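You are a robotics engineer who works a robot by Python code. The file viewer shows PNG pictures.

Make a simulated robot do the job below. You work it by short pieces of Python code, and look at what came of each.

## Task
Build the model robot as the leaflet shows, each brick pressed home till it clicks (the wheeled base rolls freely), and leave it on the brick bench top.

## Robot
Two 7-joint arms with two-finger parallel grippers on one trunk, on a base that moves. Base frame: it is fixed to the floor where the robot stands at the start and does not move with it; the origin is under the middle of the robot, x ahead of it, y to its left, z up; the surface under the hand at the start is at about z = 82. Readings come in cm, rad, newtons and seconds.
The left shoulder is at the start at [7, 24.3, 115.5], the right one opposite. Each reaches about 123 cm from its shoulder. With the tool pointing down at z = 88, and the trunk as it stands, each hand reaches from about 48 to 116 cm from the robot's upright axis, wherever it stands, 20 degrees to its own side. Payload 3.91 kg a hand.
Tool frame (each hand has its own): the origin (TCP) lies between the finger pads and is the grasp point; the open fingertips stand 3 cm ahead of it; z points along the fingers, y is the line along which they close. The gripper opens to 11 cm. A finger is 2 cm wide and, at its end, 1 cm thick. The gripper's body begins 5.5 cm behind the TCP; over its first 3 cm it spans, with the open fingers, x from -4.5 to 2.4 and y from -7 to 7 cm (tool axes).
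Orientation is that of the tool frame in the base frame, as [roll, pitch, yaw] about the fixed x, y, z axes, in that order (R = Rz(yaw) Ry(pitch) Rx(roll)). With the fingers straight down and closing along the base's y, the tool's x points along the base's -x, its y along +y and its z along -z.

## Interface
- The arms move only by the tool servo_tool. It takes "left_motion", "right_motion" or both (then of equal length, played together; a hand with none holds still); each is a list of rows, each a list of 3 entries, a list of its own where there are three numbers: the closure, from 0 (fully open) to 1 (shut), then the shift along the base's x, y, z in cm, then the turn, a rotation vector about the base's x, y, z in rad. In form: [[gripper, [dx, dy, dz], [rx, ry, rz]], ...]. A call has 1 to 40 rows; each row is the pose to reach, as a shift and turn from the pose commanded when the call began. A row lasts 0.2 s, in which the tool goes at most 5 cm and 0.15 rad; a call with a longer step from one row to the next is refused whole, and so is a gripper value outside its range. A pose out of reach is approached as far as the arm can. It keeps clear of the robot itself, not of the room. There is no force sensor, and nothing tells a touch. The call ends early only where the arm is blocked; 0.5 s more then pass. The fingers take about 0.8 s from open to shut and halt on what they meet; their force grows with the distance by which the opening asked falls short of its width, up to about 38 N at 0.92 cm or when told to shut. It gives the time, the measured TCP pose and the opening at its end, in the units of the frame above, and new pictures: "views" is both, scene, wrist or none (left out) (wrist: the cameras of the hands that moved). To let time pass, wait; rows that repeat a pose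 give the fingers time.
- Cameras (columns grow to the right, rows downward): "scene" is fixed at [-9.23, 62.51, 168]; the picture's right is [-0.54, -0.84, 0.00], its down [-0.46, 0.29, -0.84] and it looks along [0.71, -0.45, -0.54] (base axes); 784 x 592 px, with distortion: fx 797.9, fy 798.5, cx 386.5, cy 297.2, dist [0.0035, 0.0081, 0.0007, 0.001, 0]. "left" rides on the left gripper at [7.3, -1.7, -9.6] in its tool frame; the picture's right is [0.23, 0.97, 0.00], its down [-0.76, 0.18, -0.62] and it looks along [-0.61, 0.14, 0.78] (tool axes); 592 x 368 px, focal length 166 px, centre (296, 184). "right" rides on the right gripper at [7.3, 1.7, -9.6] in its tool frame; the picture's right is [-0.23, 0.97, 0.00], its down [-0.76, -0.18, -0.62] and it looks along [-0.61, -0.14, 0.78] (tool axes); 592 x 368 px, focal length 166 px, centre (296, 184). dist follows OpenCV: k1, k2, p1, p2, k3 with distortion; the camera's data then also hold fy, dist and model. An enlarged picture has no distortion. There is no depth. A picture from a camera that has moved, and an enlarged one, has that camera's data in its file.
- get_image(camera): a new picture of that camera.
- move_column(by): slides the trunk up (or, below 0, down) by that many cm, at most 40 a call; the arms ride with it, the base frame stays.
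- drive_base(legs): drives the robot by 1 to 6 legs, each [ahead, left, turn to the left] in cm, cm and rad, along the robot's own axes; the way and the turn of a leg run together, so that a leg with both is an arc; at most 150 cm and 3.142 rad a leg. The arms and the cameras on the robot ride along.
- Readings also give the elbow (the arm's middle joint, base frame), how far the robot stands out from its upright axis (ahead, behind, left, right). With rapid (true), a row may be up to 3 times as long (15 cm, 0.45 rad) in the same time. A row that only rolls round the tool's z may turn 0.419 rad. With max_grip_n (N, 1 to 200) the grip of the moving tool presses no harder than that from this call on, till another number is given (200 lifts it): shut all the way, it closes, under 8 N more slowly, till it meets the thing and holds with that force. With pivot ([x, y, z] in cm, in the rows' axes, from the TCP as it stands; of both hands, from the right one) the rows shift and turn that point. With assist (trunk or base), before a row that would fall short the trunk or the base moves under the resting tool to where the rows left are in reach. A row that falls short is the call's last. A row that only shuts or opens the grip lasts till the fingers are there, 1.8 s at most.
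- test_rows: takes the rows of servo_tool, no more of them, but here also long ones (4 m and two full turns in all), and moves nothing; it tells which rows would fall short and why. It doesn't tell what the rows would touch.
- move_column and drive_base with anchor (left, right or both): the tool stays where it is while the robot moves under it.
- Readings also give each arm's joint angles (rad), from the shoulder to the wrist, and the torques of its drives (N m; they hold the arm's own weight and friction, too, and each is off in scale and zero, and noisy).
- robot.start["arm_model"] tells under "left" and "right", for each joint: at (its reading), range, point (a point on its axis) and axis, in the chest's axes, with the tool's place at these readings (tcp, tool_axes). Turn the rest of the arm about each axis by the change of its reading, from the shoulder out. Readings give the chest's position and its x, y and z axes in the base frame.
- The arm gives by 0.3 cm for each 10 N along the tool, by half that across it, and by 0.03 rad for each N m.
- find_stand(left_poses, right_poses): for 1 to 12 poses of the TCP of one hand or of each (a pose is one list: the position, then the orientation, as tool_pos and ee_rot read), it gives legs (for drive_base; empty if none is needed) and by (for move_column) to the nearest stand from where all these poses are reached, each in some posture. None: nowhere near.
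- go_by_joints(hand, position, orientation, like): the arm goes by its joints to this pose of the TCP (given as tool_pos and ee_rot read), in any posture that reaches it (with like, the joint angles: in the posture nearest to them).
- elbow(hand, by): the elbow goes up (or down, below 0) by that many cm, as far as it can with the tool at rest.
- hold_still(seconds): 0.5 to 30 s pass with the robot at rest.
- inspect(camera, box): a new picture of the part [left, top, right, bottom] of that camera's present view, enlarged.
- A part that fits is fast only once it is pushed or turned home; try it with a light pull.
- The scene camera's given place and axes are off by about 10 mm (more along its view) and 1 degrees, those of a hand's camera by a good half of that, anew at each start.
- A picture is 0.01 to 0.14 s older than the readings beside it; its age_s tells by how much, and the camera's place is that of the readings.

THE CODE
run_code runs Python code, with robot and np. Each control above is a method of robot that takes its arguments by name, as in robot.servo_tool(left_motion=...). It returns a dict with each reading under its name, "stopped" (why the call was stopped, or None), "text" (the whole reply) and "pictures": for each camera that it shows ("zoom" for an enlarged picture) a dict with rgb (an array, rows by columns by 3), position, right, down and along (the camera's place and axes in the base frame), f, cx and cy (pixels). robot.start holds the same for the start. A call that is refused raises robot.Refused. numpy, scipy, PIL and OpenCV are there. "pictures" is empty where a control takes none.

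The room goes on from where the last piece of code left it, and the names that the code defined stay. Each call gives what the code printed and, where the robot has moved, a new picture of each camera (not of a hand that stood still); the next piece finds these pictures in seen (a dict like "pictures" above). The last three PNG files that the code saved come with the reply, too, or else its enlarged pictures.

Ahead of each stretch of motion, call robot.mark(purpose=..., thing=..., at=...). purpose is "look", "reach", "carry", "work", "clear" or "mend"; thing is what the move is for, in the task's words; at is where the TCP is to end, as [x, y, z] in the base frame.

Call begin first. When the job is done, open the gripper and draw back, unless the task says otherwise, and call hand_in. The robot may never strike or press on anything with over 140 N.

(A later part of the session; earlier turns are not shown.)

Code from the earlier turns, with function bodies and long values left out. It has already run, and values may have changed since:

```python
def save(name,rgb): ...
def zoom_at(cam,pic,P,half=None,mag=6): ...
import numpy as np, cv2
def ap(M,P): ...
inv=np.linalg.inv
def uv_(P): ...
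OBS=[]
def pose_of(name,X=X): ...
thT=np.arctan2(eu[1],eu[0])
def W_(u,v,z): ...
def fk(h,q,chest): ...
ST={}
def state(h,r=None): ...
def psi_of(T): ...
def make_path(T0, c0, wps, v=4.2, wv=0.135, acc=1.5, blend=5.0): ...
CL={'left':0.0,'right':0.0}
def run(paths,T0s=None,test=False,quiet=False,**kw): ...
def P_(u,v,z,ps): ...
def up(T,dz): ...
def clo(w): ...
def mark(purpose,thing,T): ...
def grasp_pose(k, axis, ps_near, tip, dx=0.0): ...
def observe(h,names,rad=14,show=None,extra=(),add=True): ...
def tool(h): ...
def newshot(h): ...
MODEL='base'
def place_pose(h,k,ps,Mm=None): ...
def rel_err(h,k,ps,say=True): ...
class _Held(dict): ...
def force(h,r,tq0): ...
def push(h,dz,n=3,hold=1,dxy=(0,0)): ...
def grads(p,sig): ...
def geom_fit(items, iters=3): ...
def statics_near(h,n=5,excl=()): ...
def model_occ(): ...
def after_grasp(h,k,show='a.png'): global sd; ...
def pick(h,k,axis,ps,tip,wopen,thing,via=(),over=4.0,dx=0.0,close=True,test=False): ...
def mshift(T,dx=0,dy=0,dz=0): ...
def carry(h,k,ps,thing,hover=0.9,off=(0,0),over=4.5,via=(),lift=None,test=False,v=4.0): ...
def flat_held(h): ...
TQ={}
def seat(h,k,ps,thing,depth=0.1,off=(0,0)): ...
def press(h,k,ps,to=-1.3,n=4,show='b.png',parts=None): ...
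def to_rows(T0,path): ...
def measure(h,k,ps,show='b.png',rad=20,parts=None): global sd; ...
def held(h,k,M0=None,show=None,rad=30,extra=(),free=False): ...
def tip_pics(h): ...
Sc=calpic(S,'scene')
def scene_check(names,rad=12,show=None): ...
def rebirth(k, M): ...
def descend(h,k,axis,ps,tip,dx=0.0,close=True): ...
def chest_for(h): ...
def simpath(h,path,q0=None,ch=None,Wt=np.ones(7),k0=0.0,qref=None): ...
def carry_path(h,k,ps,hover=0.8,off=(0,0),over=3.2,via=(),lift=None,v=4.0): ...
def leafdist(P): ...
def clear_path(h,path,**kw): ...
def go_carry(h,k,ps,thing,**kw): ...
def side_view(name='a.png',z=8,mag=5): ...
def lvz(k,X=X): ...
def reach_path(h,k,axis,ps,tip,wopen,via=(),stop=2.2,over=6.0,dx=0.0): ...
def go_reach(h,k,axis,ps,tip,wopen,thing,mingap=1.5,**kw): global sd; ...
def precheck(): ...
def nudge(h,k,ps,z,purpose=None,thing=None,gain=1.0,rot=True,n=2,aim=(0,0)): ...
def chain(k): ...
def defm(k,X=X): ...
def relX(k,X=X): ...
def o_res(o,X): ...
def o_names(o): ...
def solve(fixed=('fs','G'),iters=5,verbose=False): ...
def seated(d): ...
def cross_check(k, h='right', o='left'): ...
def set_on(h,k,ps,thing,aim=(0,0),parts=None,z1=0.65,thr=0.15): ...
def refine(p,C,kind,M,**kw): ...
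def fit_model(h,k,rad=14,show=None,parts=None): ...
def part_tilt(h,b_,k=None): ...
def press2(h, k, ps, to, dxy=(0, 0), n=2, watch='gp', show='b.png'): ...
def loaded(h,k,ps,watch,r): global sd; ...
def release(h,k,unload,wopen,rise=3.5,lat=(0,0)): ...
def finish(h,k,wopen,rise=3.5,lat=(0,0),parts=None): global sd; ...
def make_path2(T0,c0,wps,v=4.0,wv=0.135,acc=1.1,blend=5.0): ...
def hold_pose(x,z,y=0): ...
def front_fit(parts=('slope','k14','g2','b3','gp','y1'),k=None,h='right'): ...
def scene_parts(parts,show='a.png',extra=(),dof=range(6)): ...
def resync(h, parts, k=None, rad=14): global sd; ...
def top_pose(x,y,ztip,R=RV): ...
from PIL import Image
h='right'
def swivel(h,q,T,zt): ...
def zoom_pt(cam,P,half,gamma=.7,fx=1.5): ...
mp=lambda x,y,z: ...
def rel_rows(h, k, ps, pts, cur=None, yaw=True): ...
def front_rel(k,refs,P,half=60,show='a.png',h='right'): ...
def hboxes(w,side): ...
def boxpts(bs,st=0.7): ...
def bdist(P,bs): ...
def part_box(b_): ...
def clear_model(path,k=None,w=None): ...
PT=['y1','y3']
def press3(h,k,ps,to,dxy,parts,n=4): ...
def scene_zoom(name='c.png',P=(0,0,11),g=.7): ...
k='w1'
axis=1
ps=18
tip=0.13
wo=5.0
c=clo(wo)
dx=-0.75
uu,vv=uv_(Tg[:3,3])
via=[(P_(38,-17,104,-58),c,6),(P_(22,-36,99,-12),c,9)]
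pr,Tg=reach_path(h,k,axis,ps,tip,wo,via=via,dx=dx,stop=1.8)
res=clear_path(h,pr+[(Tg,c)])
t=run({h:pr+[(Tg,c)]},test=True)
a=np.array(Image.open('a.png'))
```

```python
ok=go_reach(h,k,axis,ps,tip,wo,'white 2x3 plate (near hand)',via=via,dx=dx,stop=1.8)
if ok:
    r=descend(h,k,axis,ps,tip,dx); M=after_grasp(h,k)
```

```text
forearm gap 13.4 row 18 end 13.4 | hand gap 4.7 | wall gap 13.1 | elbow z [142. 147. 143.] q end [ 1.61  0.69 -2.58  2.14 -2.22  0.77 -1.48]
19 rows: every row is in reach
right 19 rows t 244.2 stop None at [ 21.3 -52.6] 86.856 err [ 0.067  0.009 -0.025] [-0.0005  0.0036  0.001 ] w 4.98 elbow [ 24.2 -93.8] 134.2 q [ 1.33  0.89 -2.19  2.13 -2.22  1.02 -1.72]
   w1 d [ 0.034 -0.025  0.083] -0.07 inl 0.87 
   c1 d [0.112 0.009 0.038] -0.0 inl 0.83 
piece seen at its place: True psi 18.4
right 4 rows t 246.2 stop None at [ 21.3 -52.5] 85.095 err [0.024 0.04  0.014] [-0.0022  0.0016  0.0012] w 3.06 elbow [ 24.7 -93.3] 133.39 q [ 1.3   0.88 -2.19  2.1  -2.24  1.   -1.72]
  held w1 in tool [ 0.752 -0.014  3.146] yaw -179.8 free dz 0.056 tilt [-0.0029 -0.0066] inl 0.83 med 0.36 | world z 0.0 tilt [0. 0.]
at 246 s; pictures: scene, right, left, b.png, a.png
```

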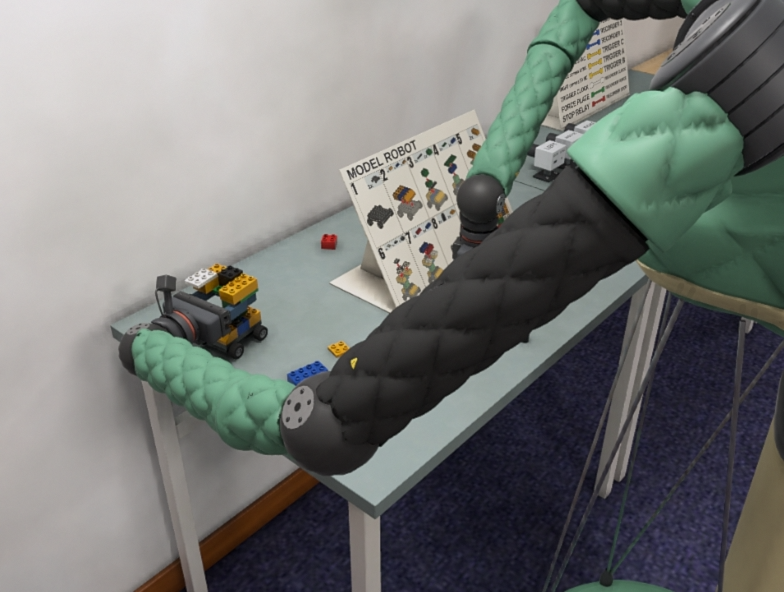

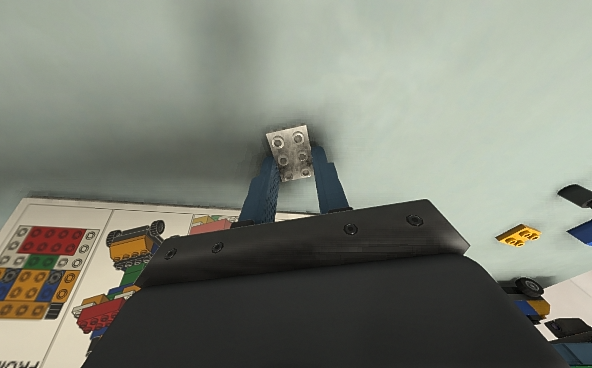

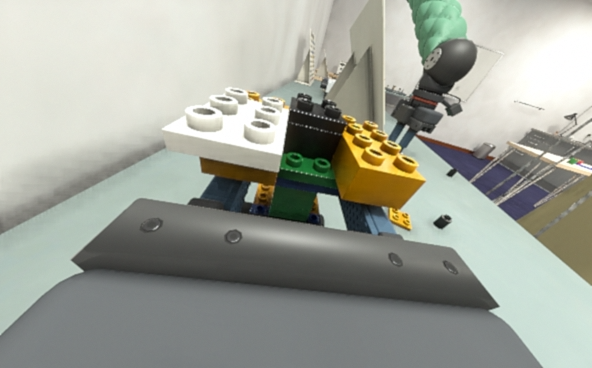

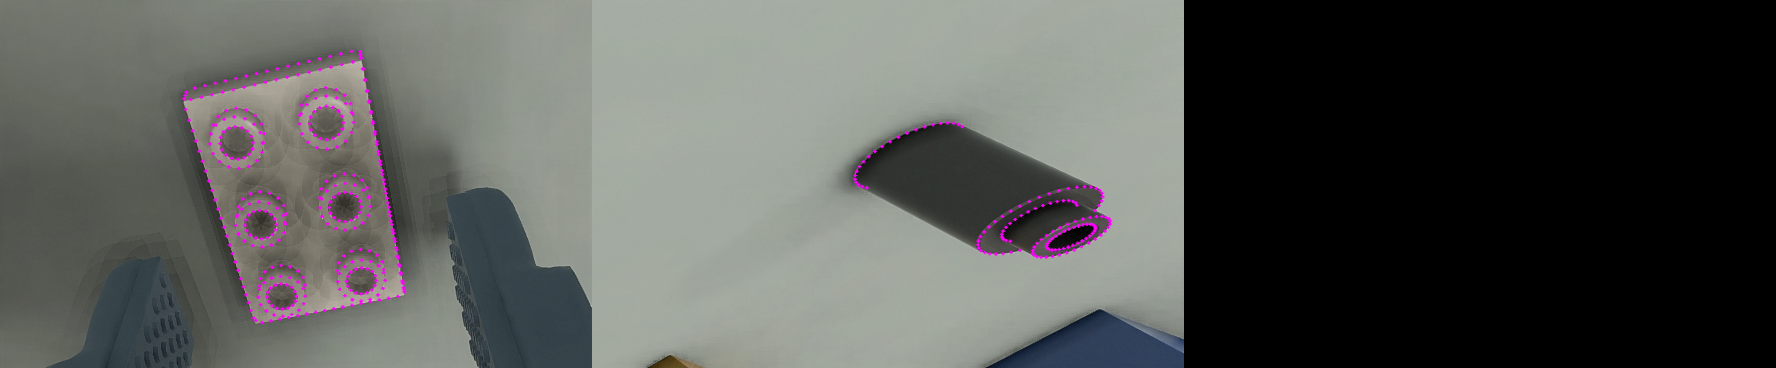

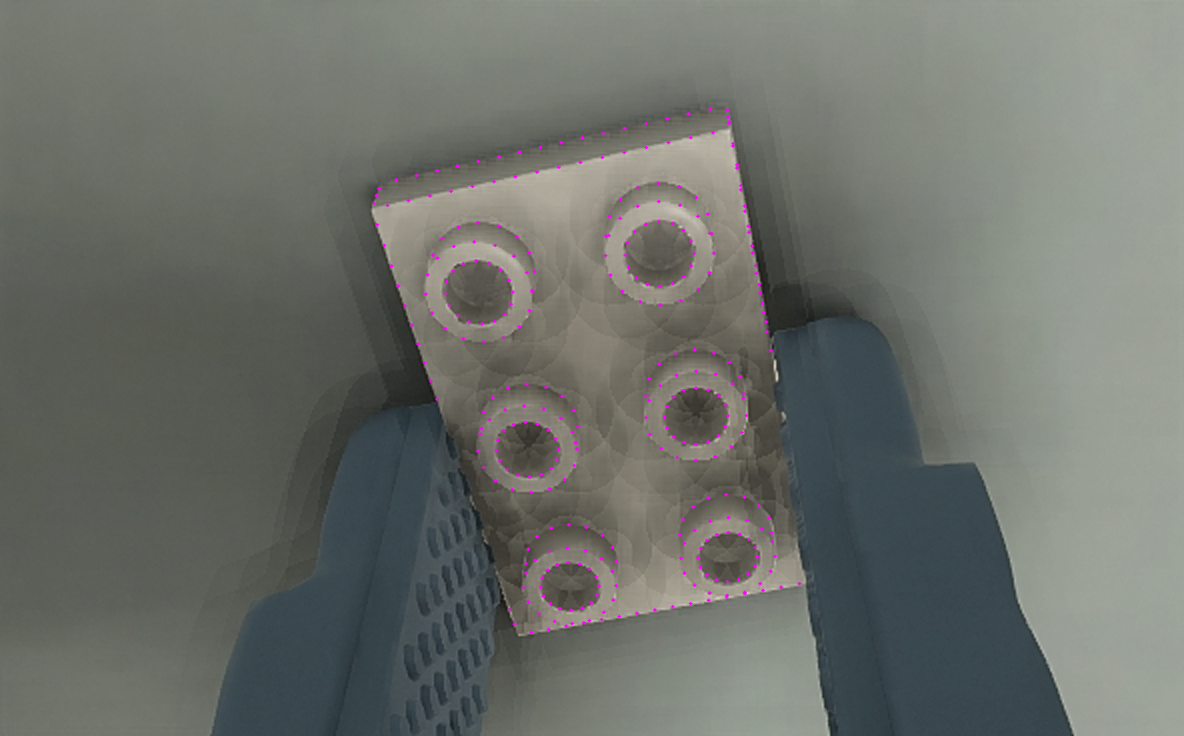

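```python
ps=-80
via=[(P_(22,-38,99,-10),1,9),(P_(35,-18,103.5,-60),1,7)]
pc,Tp=carry_path(h,k,ps,via=via,lift=6,over=3.4,hover=0.9,off=(0.05,0.05)); res=clear_path(h,pc); print(res[:,1].round(1)); o=clear_model(pc[-9:],k,3.1)
assert o[:-2].min()>1.2 and o[:,1].min()>2.5
r=go_carry(h,k,ps,'white 2x3 plate (near hand)',via=via,lift=6,over=3.4,hover=0.9,off=(0.05,0.05))
PT=['y1','y3','w2']
Tp,d,w=measure(h,k,ps,parts=PT)
```

```text
forearm gap 12.3 row 19 end 12.3 | hand gap 4.3 | wall gap 18.9 | elbow z [133. 135. 131.] q end [ 1.32  0.21 -1.71  1.35 -1.77  1.33 -0.28]
[ 4.3  4.6  5.8  7.3  8.6  9.9 10.4 10.3 10.2 10.7 11.  12.1 13.4 15.  16.7 18.7 20.4 21.6 21.7 21.7]
hand-model [13.1 10.2  7.5  5.2  3.9  2.9  1.8  0.8  0.7] 
hand-left hand [14.6 12.1  9.9  8.   6.8  6.2  5.   3.9  3.5]
piece [14.1 11.2  8.3  5.8  3.9  3.2  1.6  0.4  0.1]
forearm gap 12.3 row 19 end 12.3 | hand gap 4.3 | wall gap 18.9 | elbow z [133. 135. 131.] q end [ 1.32  0.21 -1.71  1.35 -1.77  1.33 -0.28]
20 rows: every row is in reach
right 20 rows t 251.1 stop None at [ 43.  -10.6] 99.52 err [ 0.062 -0.134  0.086] [-0.0007  0.0004  0.0007] w 3.06 elbow [ 33. -59.] 131.32 q [ 1.32  0.22 -1.7   1.38 -1.79  1.34 -0.26]
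  held w1 in tool [ 0.747 -0.014  3.145] yaw -179.8 free dz 0.064 tilt [-0.0004 -0.0072] inl 0.9 med 0.38 | world z 14.424 tilt [0.0004 0.0007]
   b1 d [ 0.133 -0.155  0.044] 0.03 inl 0.92 
   red d [ 0.133 -0.158  0.031] 0.01 inl 0.93 
   yp d [ 0.136 -0.171  0.039] 0.03 inl 0.9 
   c1 d [ 0.053 -0.327 -0.118] 0.0 inl 0.79 
   part y1 d [0.049 0.026 0.018] 0.13 inl 0.94 N 235 
   part y3 d [ 0.026 -0.001  0.024] -0.21 inl 0.95 N 165 
   part w2 d [0.05  0.037 0.025] 0.05 inl 0.94 N 377 
   model moved [0.021 0.018] 0.19 now [ 46.4 -11.6]
  >> off target (model frame) xyz [0.055 0.071 0.93 ] rot [ 0.0016 -0.0011 -0.0033]
at 251 s; pictures: scene, right, left, b.png
```

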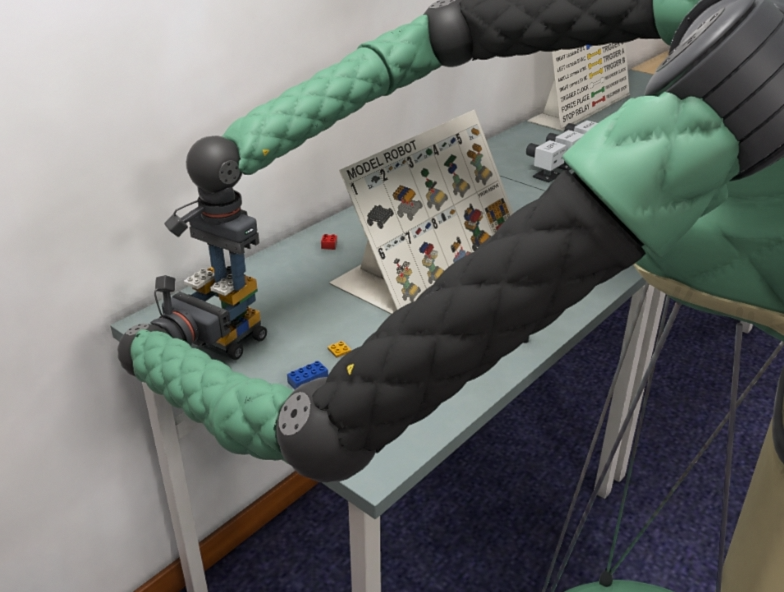

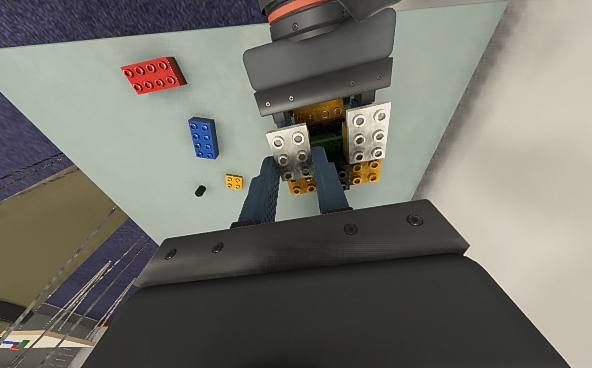

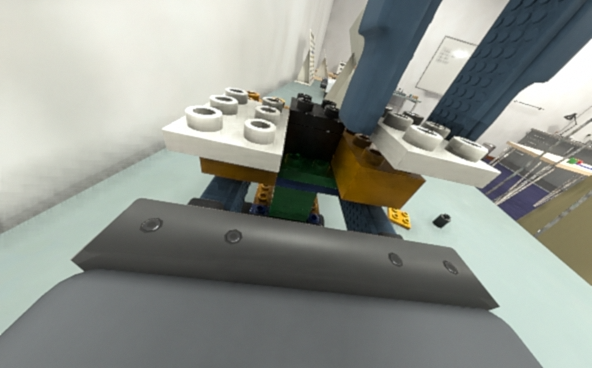

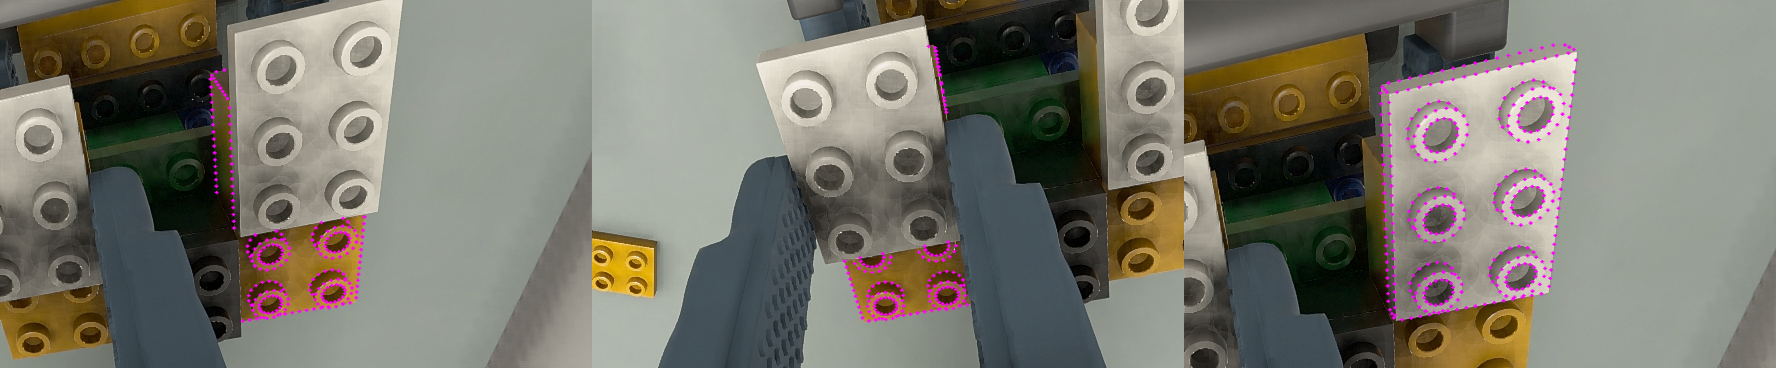

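```python
d=set_on(h,k,ps,'white 2x3 plate (near hand)',parts=PT); print(seated(d))
if seated(d):
    d=press3(h,k,ps,-0.62,(-0.08,-0.05),PT)
    front_fit(('g2','gp','w2'),k)
scene_zoom()
```

```text
right 4 rows t 252.2 stop None at [ 43.  -10.5] 98.869 err [ 0.005 -0.029  0.183] [ 0.0005 -0.0012  0.0002] w 3.06 elbow [ 33.  -58.9] 130.93 q [ 1.31  0.22 -1.7   1.38 -1.79  1.33 -0.27]
  held w1 in tool [ 0.746 -0.014  3.146] yaw -179.82 free dz 0.062 tilt [-0.0008 -0.0073] inl 0.87 med 0.37 | world z 13.774 tilt [ 0.0006 -0.0008]
   b1 d [ 0.015 -0.034  0.013] 0.02 inl 0.92 
   red d [ 0.026 -0.027  0.025] -0.0 inl 0.9 
   yp d [ 0.01  -0.06  -0.018] 0.01 inl 0.9 
   c1 d [-0.059 -0.177 -0.142] 0.0 inl 0.8 
   part y1 d [0.018 0.014 0.016] -0.03 inl 0.95 N 234 
   part y3 d [0.011 0.004 0.003] -0.23 inl 0.97 N 197 
   part w2 d [0.022 0.019 0.027] -0.05 inl 0.95 N 377 
   model moved [0.006 0.004] -0.04 now [ 46.4 -11.6]
  >> off target (model frame) xyz [ 0.005 -0.001  0.291] rot [ 0.002  -0.0012 -0.0021]
force [-1.4 -2.   4.9]
True
right 4 rows t 253.6 stop None at [ 43.  -10.6] 98.543 err [-0.012 -0.056  0.486] [0.0007 0.0007 0.0002] w 3.06 elbow [ 32.6 -58.6] 130.51 q [ 1.31  0.22 -1.7   1.37 -1.79  1.33 -0.27]
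  held w1 in tool [ 0.746 -0.014  3.146] yaw -179.81 free dz 0.065 tilt [-0.001  -0.0077] inl 0.87 med 0.37 | world z 13.45 tilt [ 0.0029 -0.0009]
   b1 d [ 0.046 -0.083  0.042] 0.07 inl 0.92 
   red d [ 0.059 -0.074  0.079] 0.02 inl 0.91 
   yp d [ 0.047 -0.092  0.016] 0.02 inl 0.94 
   c1 d [-0.039 -0.249 -0.135] 0.0 inl 0.76 
   part y1 d [-0.065  0.01   0.085] -0.11 inl 0.93 N 234 
   part y3 d [-0.051 -0.007  0.087] -0.26 inl 0.98 N 204 
   part w2 d [-0.067  0.01   0.087] -0.08 inl 0.96 N 377 
   model moved [-0.02  -0.002] -0.03 now [ 46.4 -11.6]
  >> off target (model frame) xyz [-0.055 -0.001  0.048] rot [ 0.0026 -0.0012 -0.0035]
force [-3.1 -0.3 12.4]
   front g2 roll -0.0083 shift [-0.029  0.016  0.111] inl 0.98 41
   front gp roll 0.0085 shift [ 0.099 -0.051  0.188] inl 0.75 117
   front w2 roll 0.0022 shift [-0.33  -0.088  0.069] inl 0.31 337
at 254 s; pictures: scene, right, left, b.png, c.png
```

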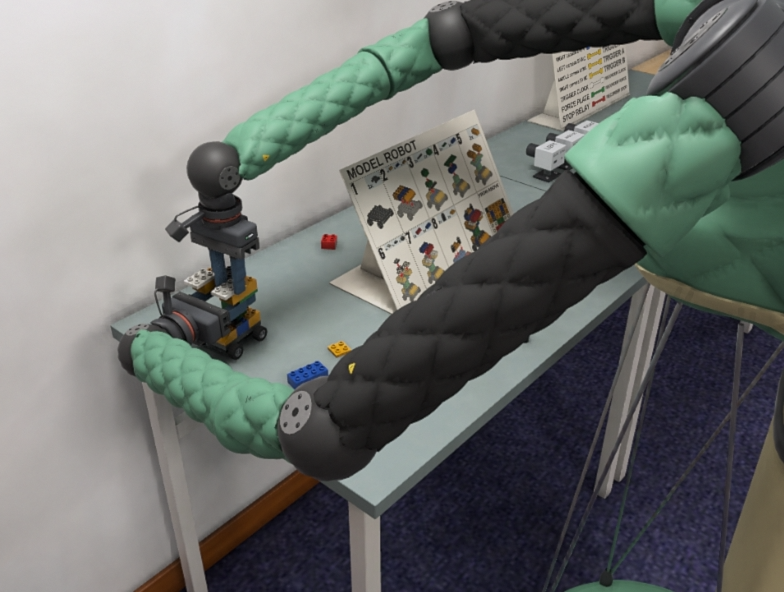

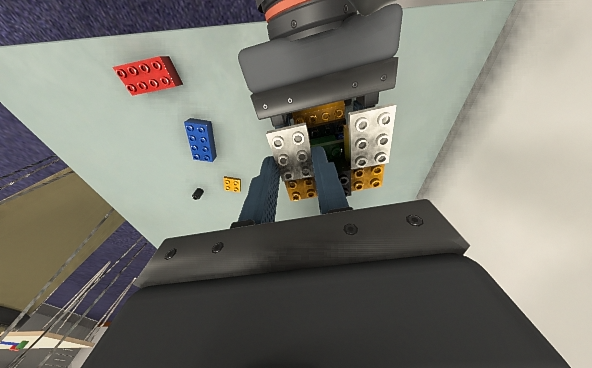

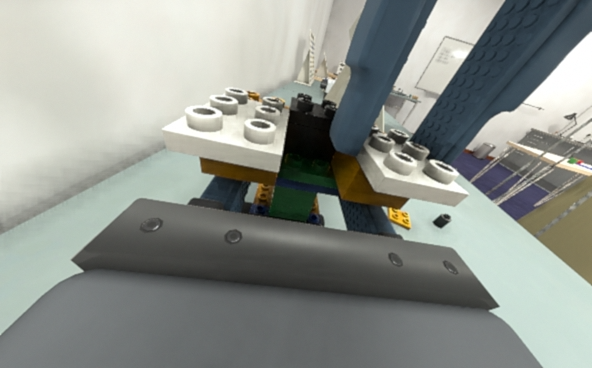

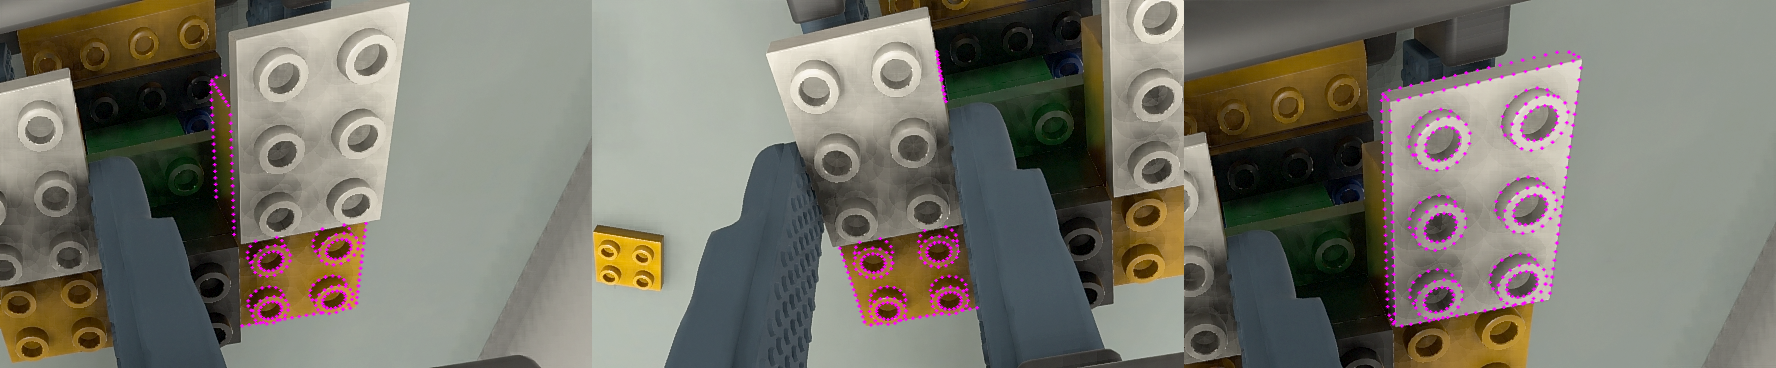

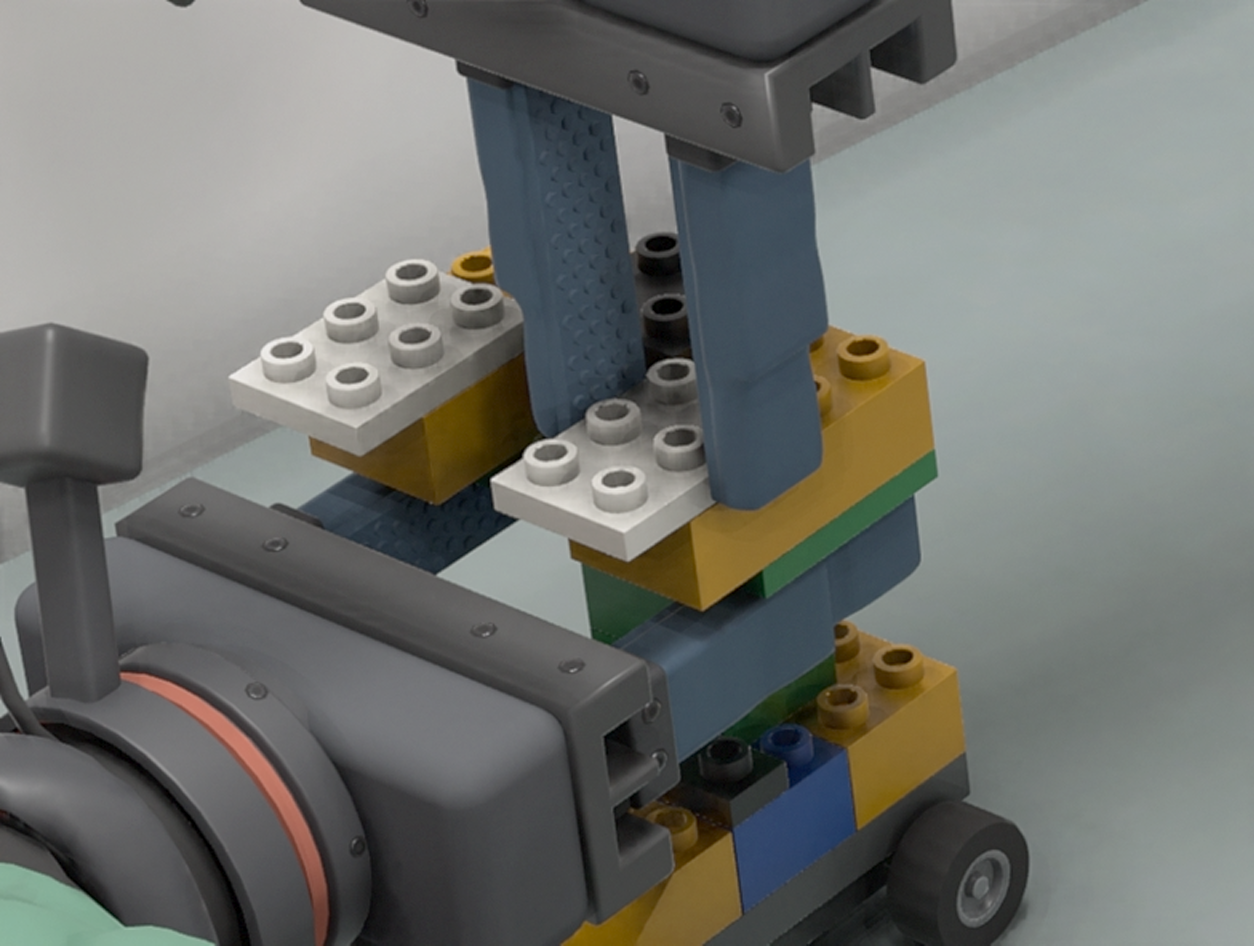

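```python
ST[h]['gap']=-0.02
r=finish(h,k,4.5,rise=4.0,lat=(-0.08,-0.05),parts=['y1','w2','w1'])
state('left',r)
chL=chest_for('left'); ptsL=fk('left',ST['left']['q'],chL)[1]
for i in (1,3,4,5): print(i,uv_(ptsL[i]),ptsL[i][2].round(1))
def seg_d(P,a,b):
    t=np.clip((P-a)@(b-a)/((b-a)@(b-a)),0,1); return np.linalg.norm(P-(a+t[:,None]*(b-a)),axis=1)
def clear_left(path,q0=None):
    o=simpath('right',path,q0=q0); out=[]
    for (q,pts),(T,c) in zip(o,path):
        P=ap(T,boxpts(hboxes(11*(1-c),'right'),1.2)); s=np.linspace(0,1,20)[:,None]; F=pts[5]+s*(pts[3]-pts[5])
        d=lambda P: np.minimum(seg_d(P,ptsL[5],ptsL[4])-4.8,np.minimum(seg_d(P,ptsL[4],ptsL[3])-6,seg_d(P,ptsL[3],ptsL[1])-7))
        out.append((d(P).min(),d(F).min()-5))
    out=np.array(out); print('hand-left arm',out[:,0].round(1),'\nforearm-left arm',out[:,1].min().round(1)); return out
k='red'; tip=0.55
print(uv_(pose_of(k)[:3,3]))
for axis,ps,wo in ((1,6,5.2),(0,-84,8.4)):
    Tg=grasp_pose(k,axis,ps,tip); print(axis,np.degrees(psi_of(Tg)-thT).round(0)); clear_left([(up(Tg,z),clo(wo)) for z in (18,18,14,10,6,3,0)])
```

```text
right 9 rows t 256.4 stop None at [ 43.1 -10.5] 102.508 err [ 0.149  0.031 -0.675] [-0.0066 -0.0071  0.0021] w 4.46 elbow [ 33.5 -59.1] 133.12 q [ 1.36  0.23 -1.7   1.41 -1.76  1.36 -0.25]
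   b1 d [ 0.126  0.001 -0.008] 0.05 inl 0.91 
   red d [0.14  0.007 0.014] 0.03 inl 0.9 
   yp d [ 0.126 -0.019 -0.03 ] 0.04 inl 0.93 
   c1 d [ 0.04  -0.177 -0.196] 0.0 inl 0.77 
   part y1 d [0.039 0.002 0.012] -0.03 inl 0.94 N 207 
   part w2 d [ 0.026 -0.004  0.012] -0.03 inl 0.96 N 377 
   part w1 d [ 0.05  -0.031  0.055] 0.04 inl 0.93 N 377 
   model moved [ 0.032 -0.002] -0.05 now [ 46.4 -11.6]
1 [-31.  -16.6] 144.3
3 [-4.1 12. ] 106.8
4 [11.  12.3] 100.4
5 [43.5  7.1] 91.9
[24.6 -3.9]
1 6.0
hand-left arm [6.  6.  4.9 3.1 1.3 1.1 1.1] 
forearm-left arm 6.2
0 -84.0
hand-left arm [ 7.9  7.9  6.   2.4 -0.7 -2.5 -2.6] 
forearm-left arm 6.2
at 256 s; pictures: scene, right, left, b.png
```

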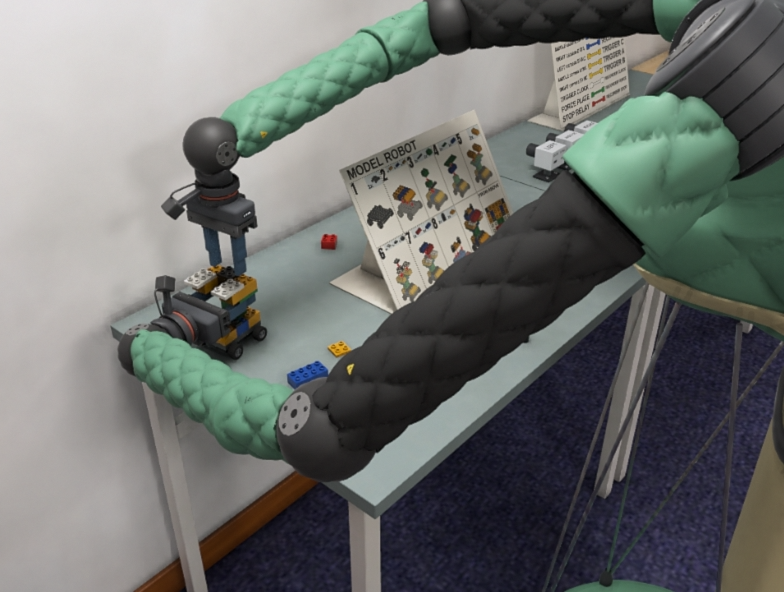

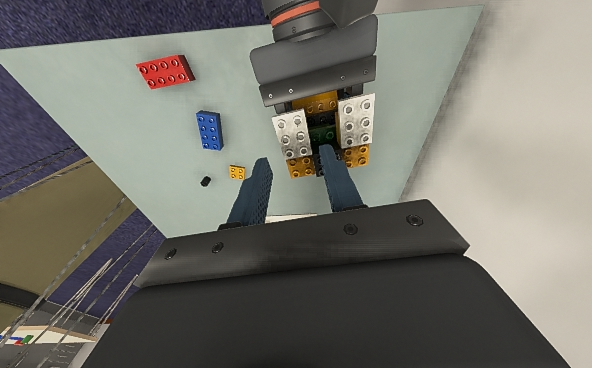

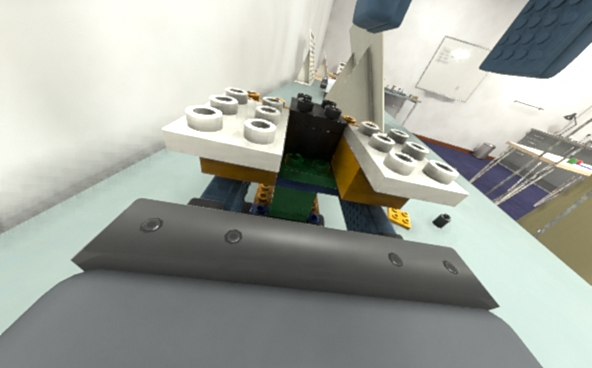

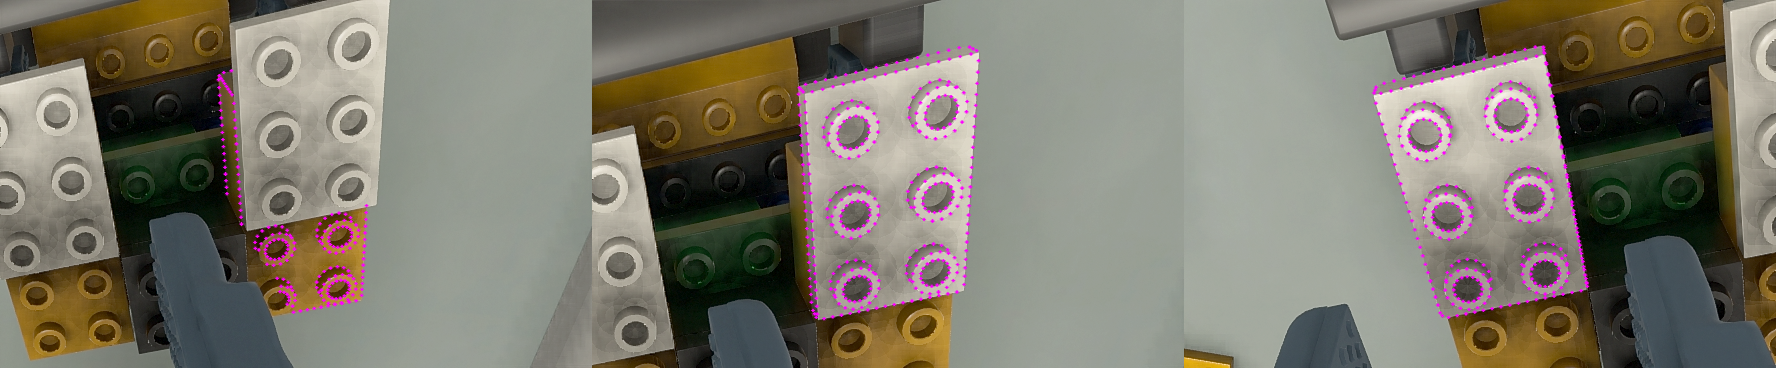

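```python
axis=1; ps=6; wo=5.0; c=clo(wo); tip=0.6
Tg=grasp_pose(k,axis,ps,tip); uu,vv=uv_(Tg[:3,3])
def red_path():
    return make_path(tool(h),CL[h],[(P_(32,-10,102.5,-35),c,6),(P_(uu,vv-3,94.5,6),c,4),(P_(uu,vv-0.8,89.5,6),c,1.5),(P_(uu,vv-0.3,Tg[2,3]+2.0,6),c)],v=4.2,acc=1.1)
pr=red_path(); res=clear_path(h,pr+[(Tg,c)]); o=clear_left(pr+[(Tg,c)]); o=clear_model(pr[:9])
t=run({h:pr+[(Tg,c)]},test=True); print(t['text'][:400])
```

```text
forearm gap 11.4 row 17 end 11.4 | hand gap 21.9 | wall gap 19.1 | elbow z [132. 132. 125.] q end [ 1.23  0.04 -1.92  1.43 -1.89  1.18 -1.47]
hand-left arm [13.  12.8 12.4 12.1 11.8 11.4 11.  10.5 10.   9.4  8.3  7.2  5.6  3.1  2.   1.5  1.4  1.1] 
forearm-left arm 6.2
hand-model [3.1 3.1 3.1 3.1 3.1 3.5 4.5 5.9 7.5] 
hand-left hand [5.  4.7 4.2 4.3 5.3 5.2 5.  5.3 6. ]
18 rows: every row is in reach
every row is in reach
at 256 s; pictures: scene
```

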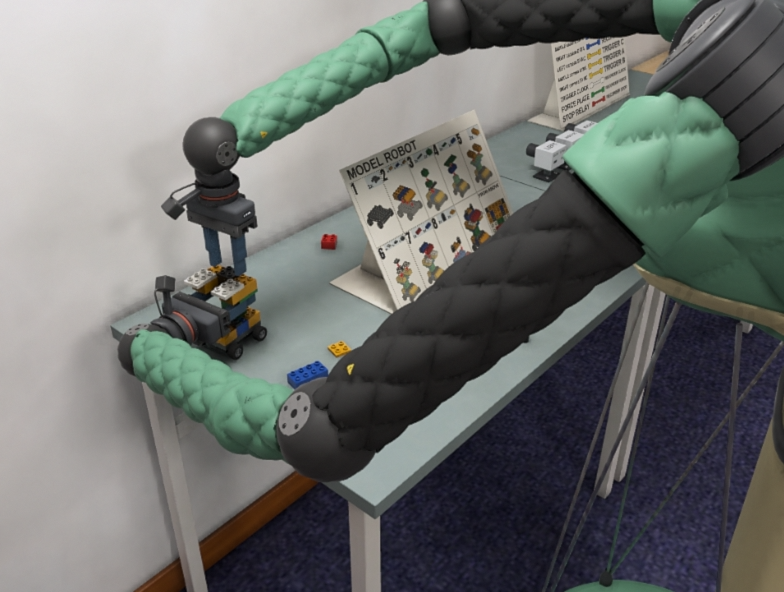

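```python
mark('reach','red 2x4 brick',Tg); r=run({h:pr}); n0=len(OBS)
observe(h,[k]+statics_near(h,3,excl=(k,)),rad=26,extra=model_occ(),show='b.png'); sd=solve(iters=4)
print(r['left_tool_pos'],r['left_joint torques'])
p=zoom_at('scene',Sc,W_(26,3,95)); save('a.png',cv2.resize(p['rgb'],None,fx=1.2,fy=1.2))
```

```text
right 17 rows t 260.2 stop None at [24.5 -4.4] 87.55 err [-0.071 -0.281  0.   ] [-0.0031  0.0035 -0.0046] w 4.98 elbow [ 29.9 -50.4] 126.37 q [ 1.24  0.06 -1.91  1.47 -1.88  1.2  -1.46]
   red d [-0.038 -0.183  0.004] -0.01 inl 0.9 
   b1 d [-0.02  -0.185 -0.019] 0.01 inl 0.93 
   yp d [-0.011 -0.188 -0.03 ] -0.0 inl 0.95 
   c1 d [-0.016 -0.177 -0.026] 0.0 inl 0.82 
[108.43, 23.46, 91.71] [22.91, 15.16, 4.71, 2.85, -3.22, 0.7, -0.22]
at 260 s; pictures: scene, right, b.png, a.png
```

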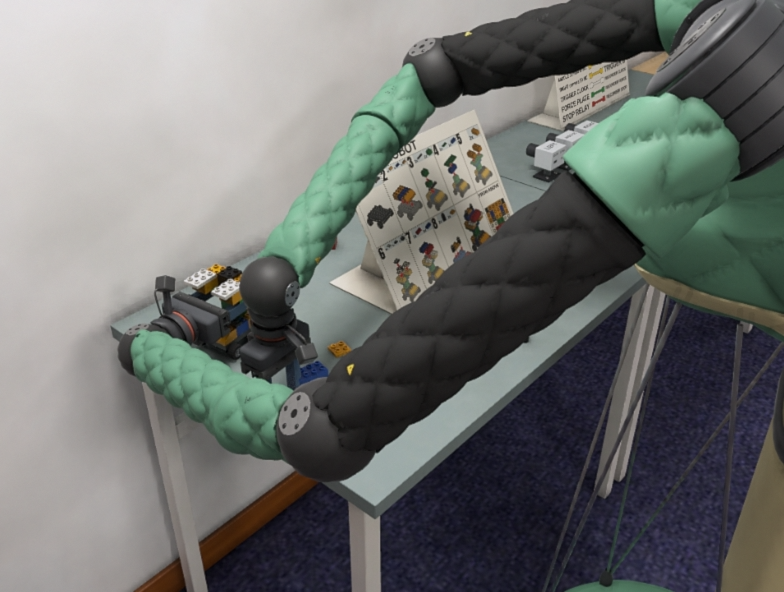

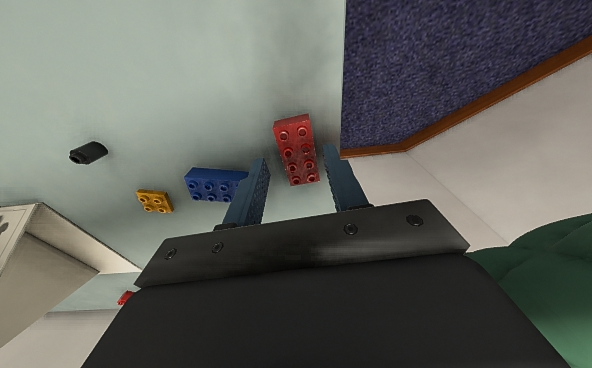

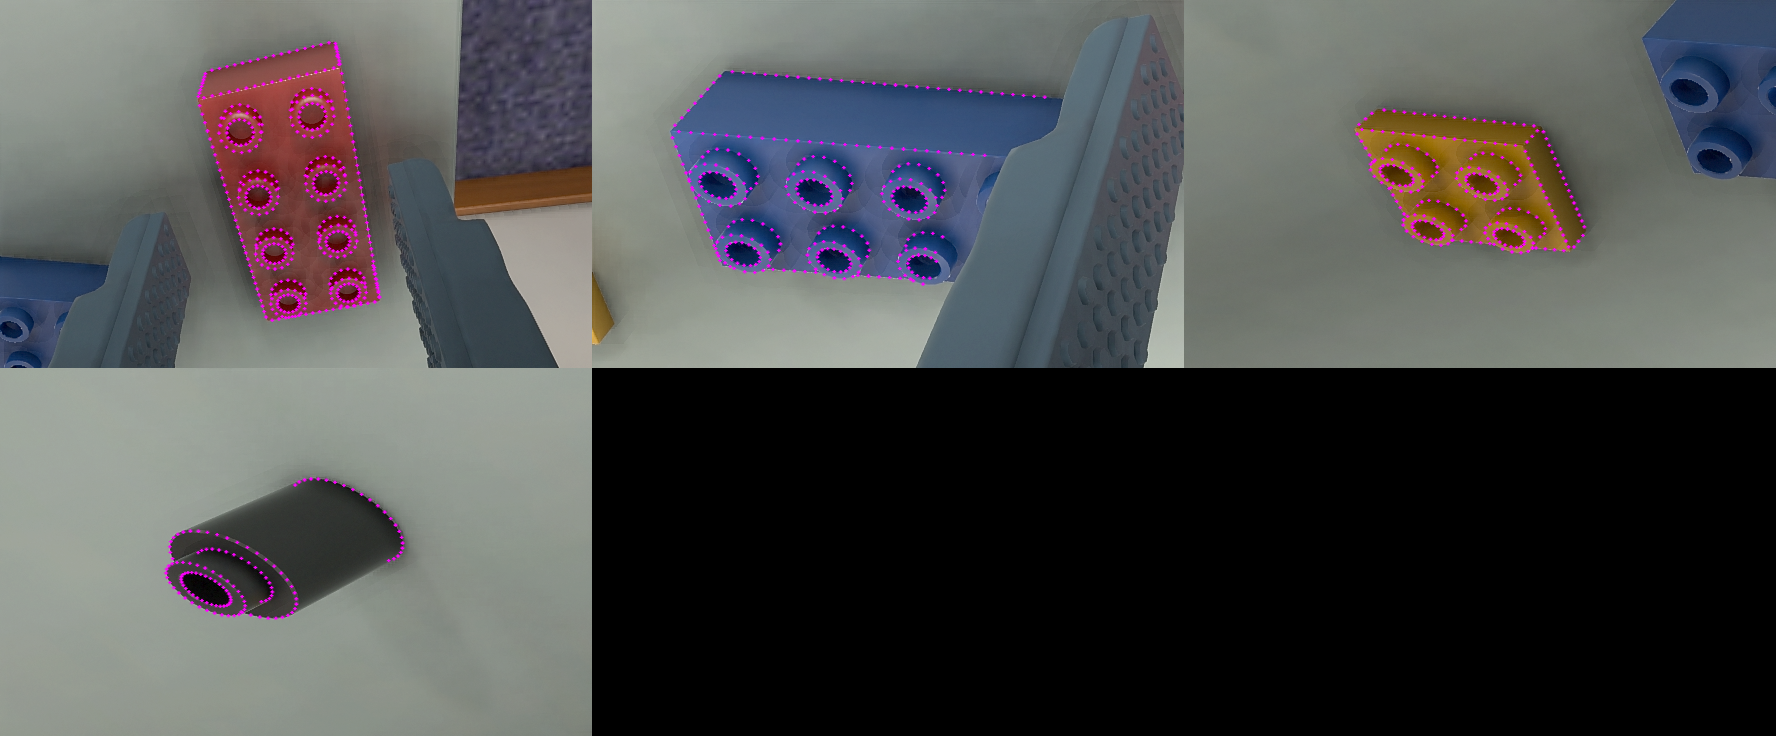

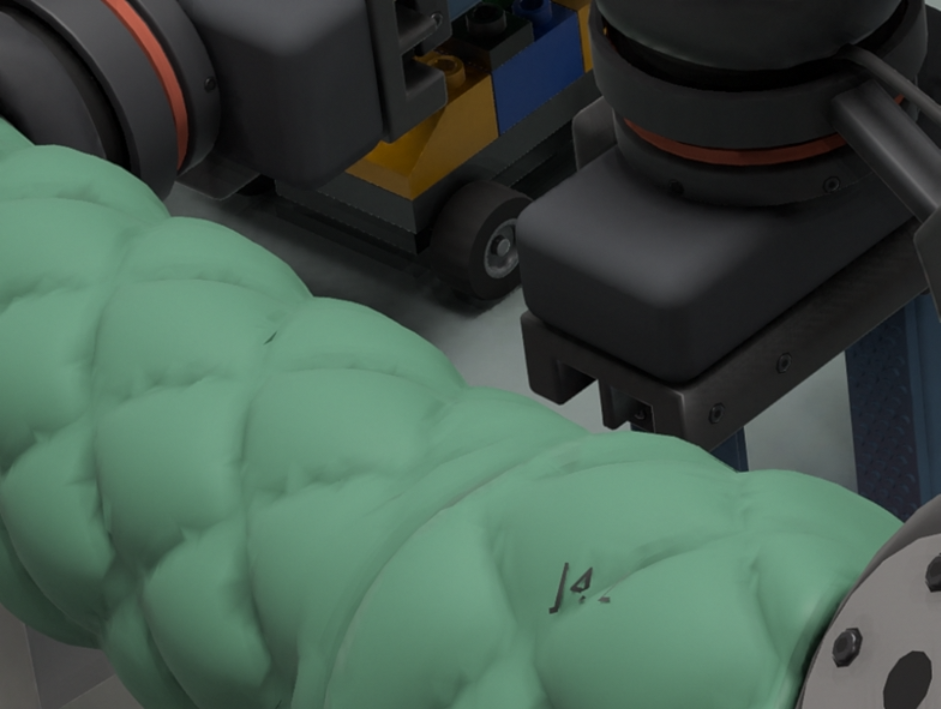

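```python
r=descend(h,k,axis,ps,tip); M=after_grasp(h,k)
ps=10; T0=tool(h); uu,vv=uv_(T0[:3,3]); Tp=place_pose(h,k,ps); print(uv_(Tp[:3,3]),Tp[2,3],np.degrees(psi_of(Tp)-thT))
def red_carry(hover=0.85):
    return make_path(T0,1,[(P_(uu,vv-0.5,88.0,6),1,1.5),(P_(uu+0.5,vv-4,96,6),1,4),(P_(34,-10,103.5,9),1,6),(up(Tp,3.6),1,2.0),(up(Tp,hover),1)],v=4.0,acc=1.0)
pc=red_carry(); res=clear_path(h,pc); o=clear_left(pc); o=clear_model(pc,k,3.1)
```

```text
right 5 rows t 262.1 stop None at [24.5 -3.9] 85.627 err [-0.04  -0.022  0.078] [ 0.0007 -0.002   0.0021] w 3.05 elbow [ 29.4 -49.8] 125.43 q [ 1.22  0.04 -1.92  1.43 -1.9   1.18 -1.47]
   b1 d [-0.028 -0.064  0.096] 0.07 inl 0.91 
   yp d [-0.015 -0.061  0.101] 0.03 inl 0.93 
   c1 d [ 0.002 -0.071  0.086] -0.0 inl 0.81 
  held red in tool [-0.024 -0.016  3.615] yaw -179.99 free dz 0.015 tilt [-0.0012 -0.0038] inl 0.92 med 0.27 | world z 0.0 tilt [0. 0.]
[45.9 -8.4] 99.65753972974561 8.796226976049317
forearm gap 11.7 row 0 end 15.0 | hand gap 22.0 | wall gap 17.7 | elbow z [125. 135. 134.] q end [ 1.39  0.16 -1.79  1.26 -1.67  1.28 -1.9 ]
hand-left arm [ 1.2  1.4  2.2  3.5  6.   8.4 10.6 12.5 12.7 12.3 12.  11.5 11.  10.8] 
forearm-left arm 6.5
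hand-model [11.4 11.4 11.4 11.4 11.6 11.4  9.6  7.   4.7  3.9  3.9  2.8  1.6  1.2] 
hand-left hand [ 8.8  8.8  8.8  9.3 10.4  9.9  7.9  6.5  6.   3.4  1.6  1.6  1.6  1.6]
piece [10.6 10.3 10.2 10.2  9.6  7.7  5.7  4.7  3.3  3.3  3.3  2.2  0.9  0.5]
at 262 s; pictures: scene, right, a.png
```

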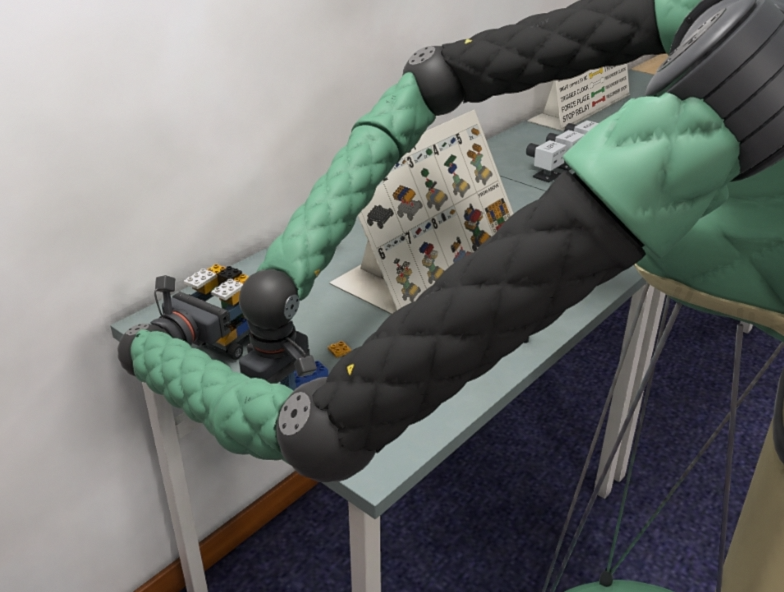

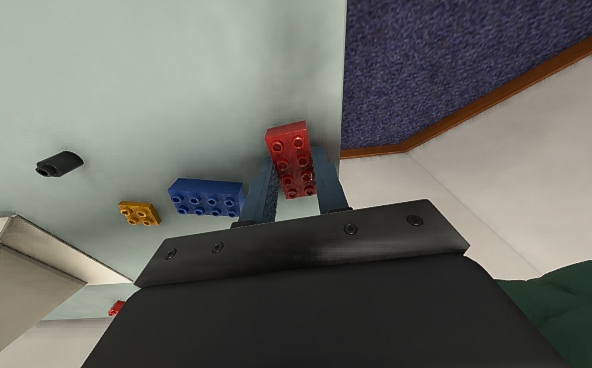

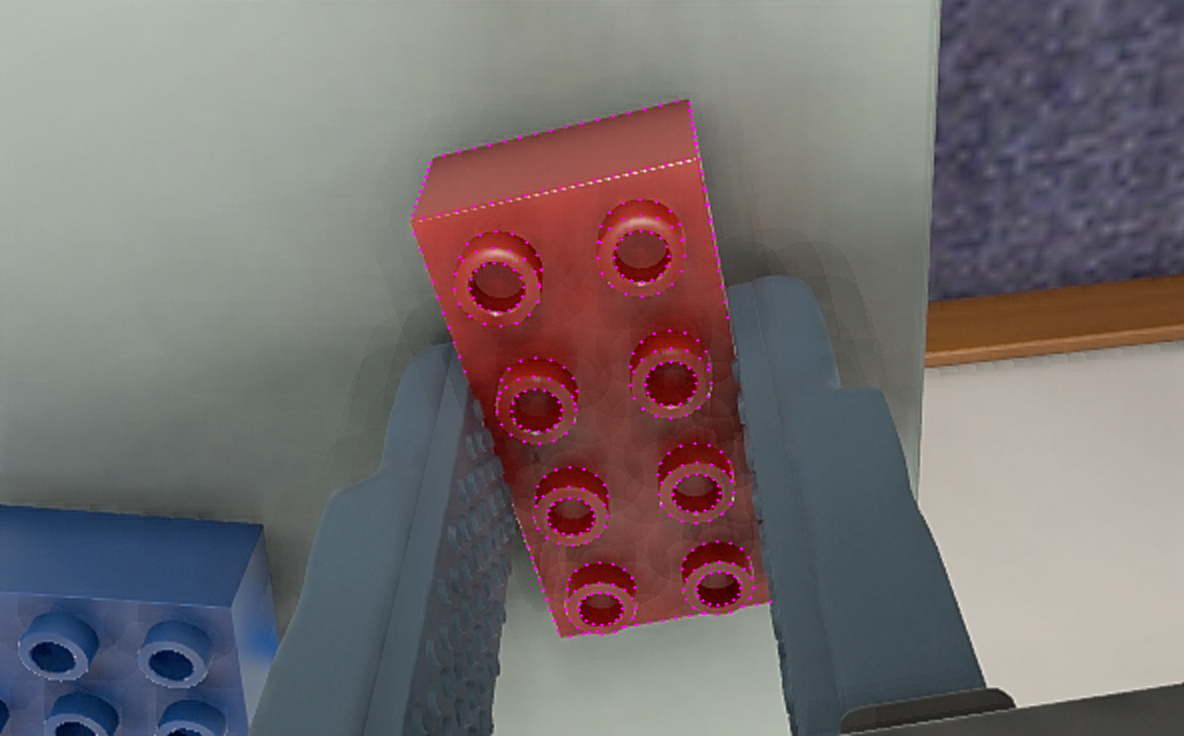

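```python
t=run({h:pc},test=True); assert 'every row' in t['text']
mark('carry','red 2x4 brick',Tp); ST[h]['cmd_z']=None
r=run({h:pc}); TQ[h]=np.array(r[h+'_joint torques'])
PT=['w1','w2','y3','y1']
Tp,d,w=measure(h,k,ps,parts=PT); scene_zoom(P=(3,0,14))
```

```text
14 rows: every row is in reach
right 14 rows t 265.4 stop None at [45.9 -8.4] 100.601 err [ 0.078 -0.01   0.094] [ 0.0002 -0.0002  0.0017] w 3.05 elbow [ 33.2 -55.4] 134.91 q [ 1.39  0.17 -1.78  1.28 -1.68  1.28 -1.89]
  held red in tool [-0.026 -0.015  3.615] yaw -179.94 free dz 0.031 tilt [ 0.0008 -0.0075] inl 0.91 med 0.28 | world z 15.038 tilt [-0.0002 -0.0002]
   red22 d [0.087 0.062 0.092] 0.08 inl 0.98 
   part w1 d [-0.035  0.048  0.002] 0.05 inl 0.87 N 268 
   part y3 d [-0.036  0.025 -0.002] 0.06 inl 0.95 N 279 
   model moved [-0.036  0.023] 0.14 now [ 46.4 -11.6]
  >> off target (model frame) xyz [-0.011 -0.038  0.884] rot [ 0.0006 -0.0004 -0.0013]
at 265 s; pictures: scene, right, b.png, c.png
```

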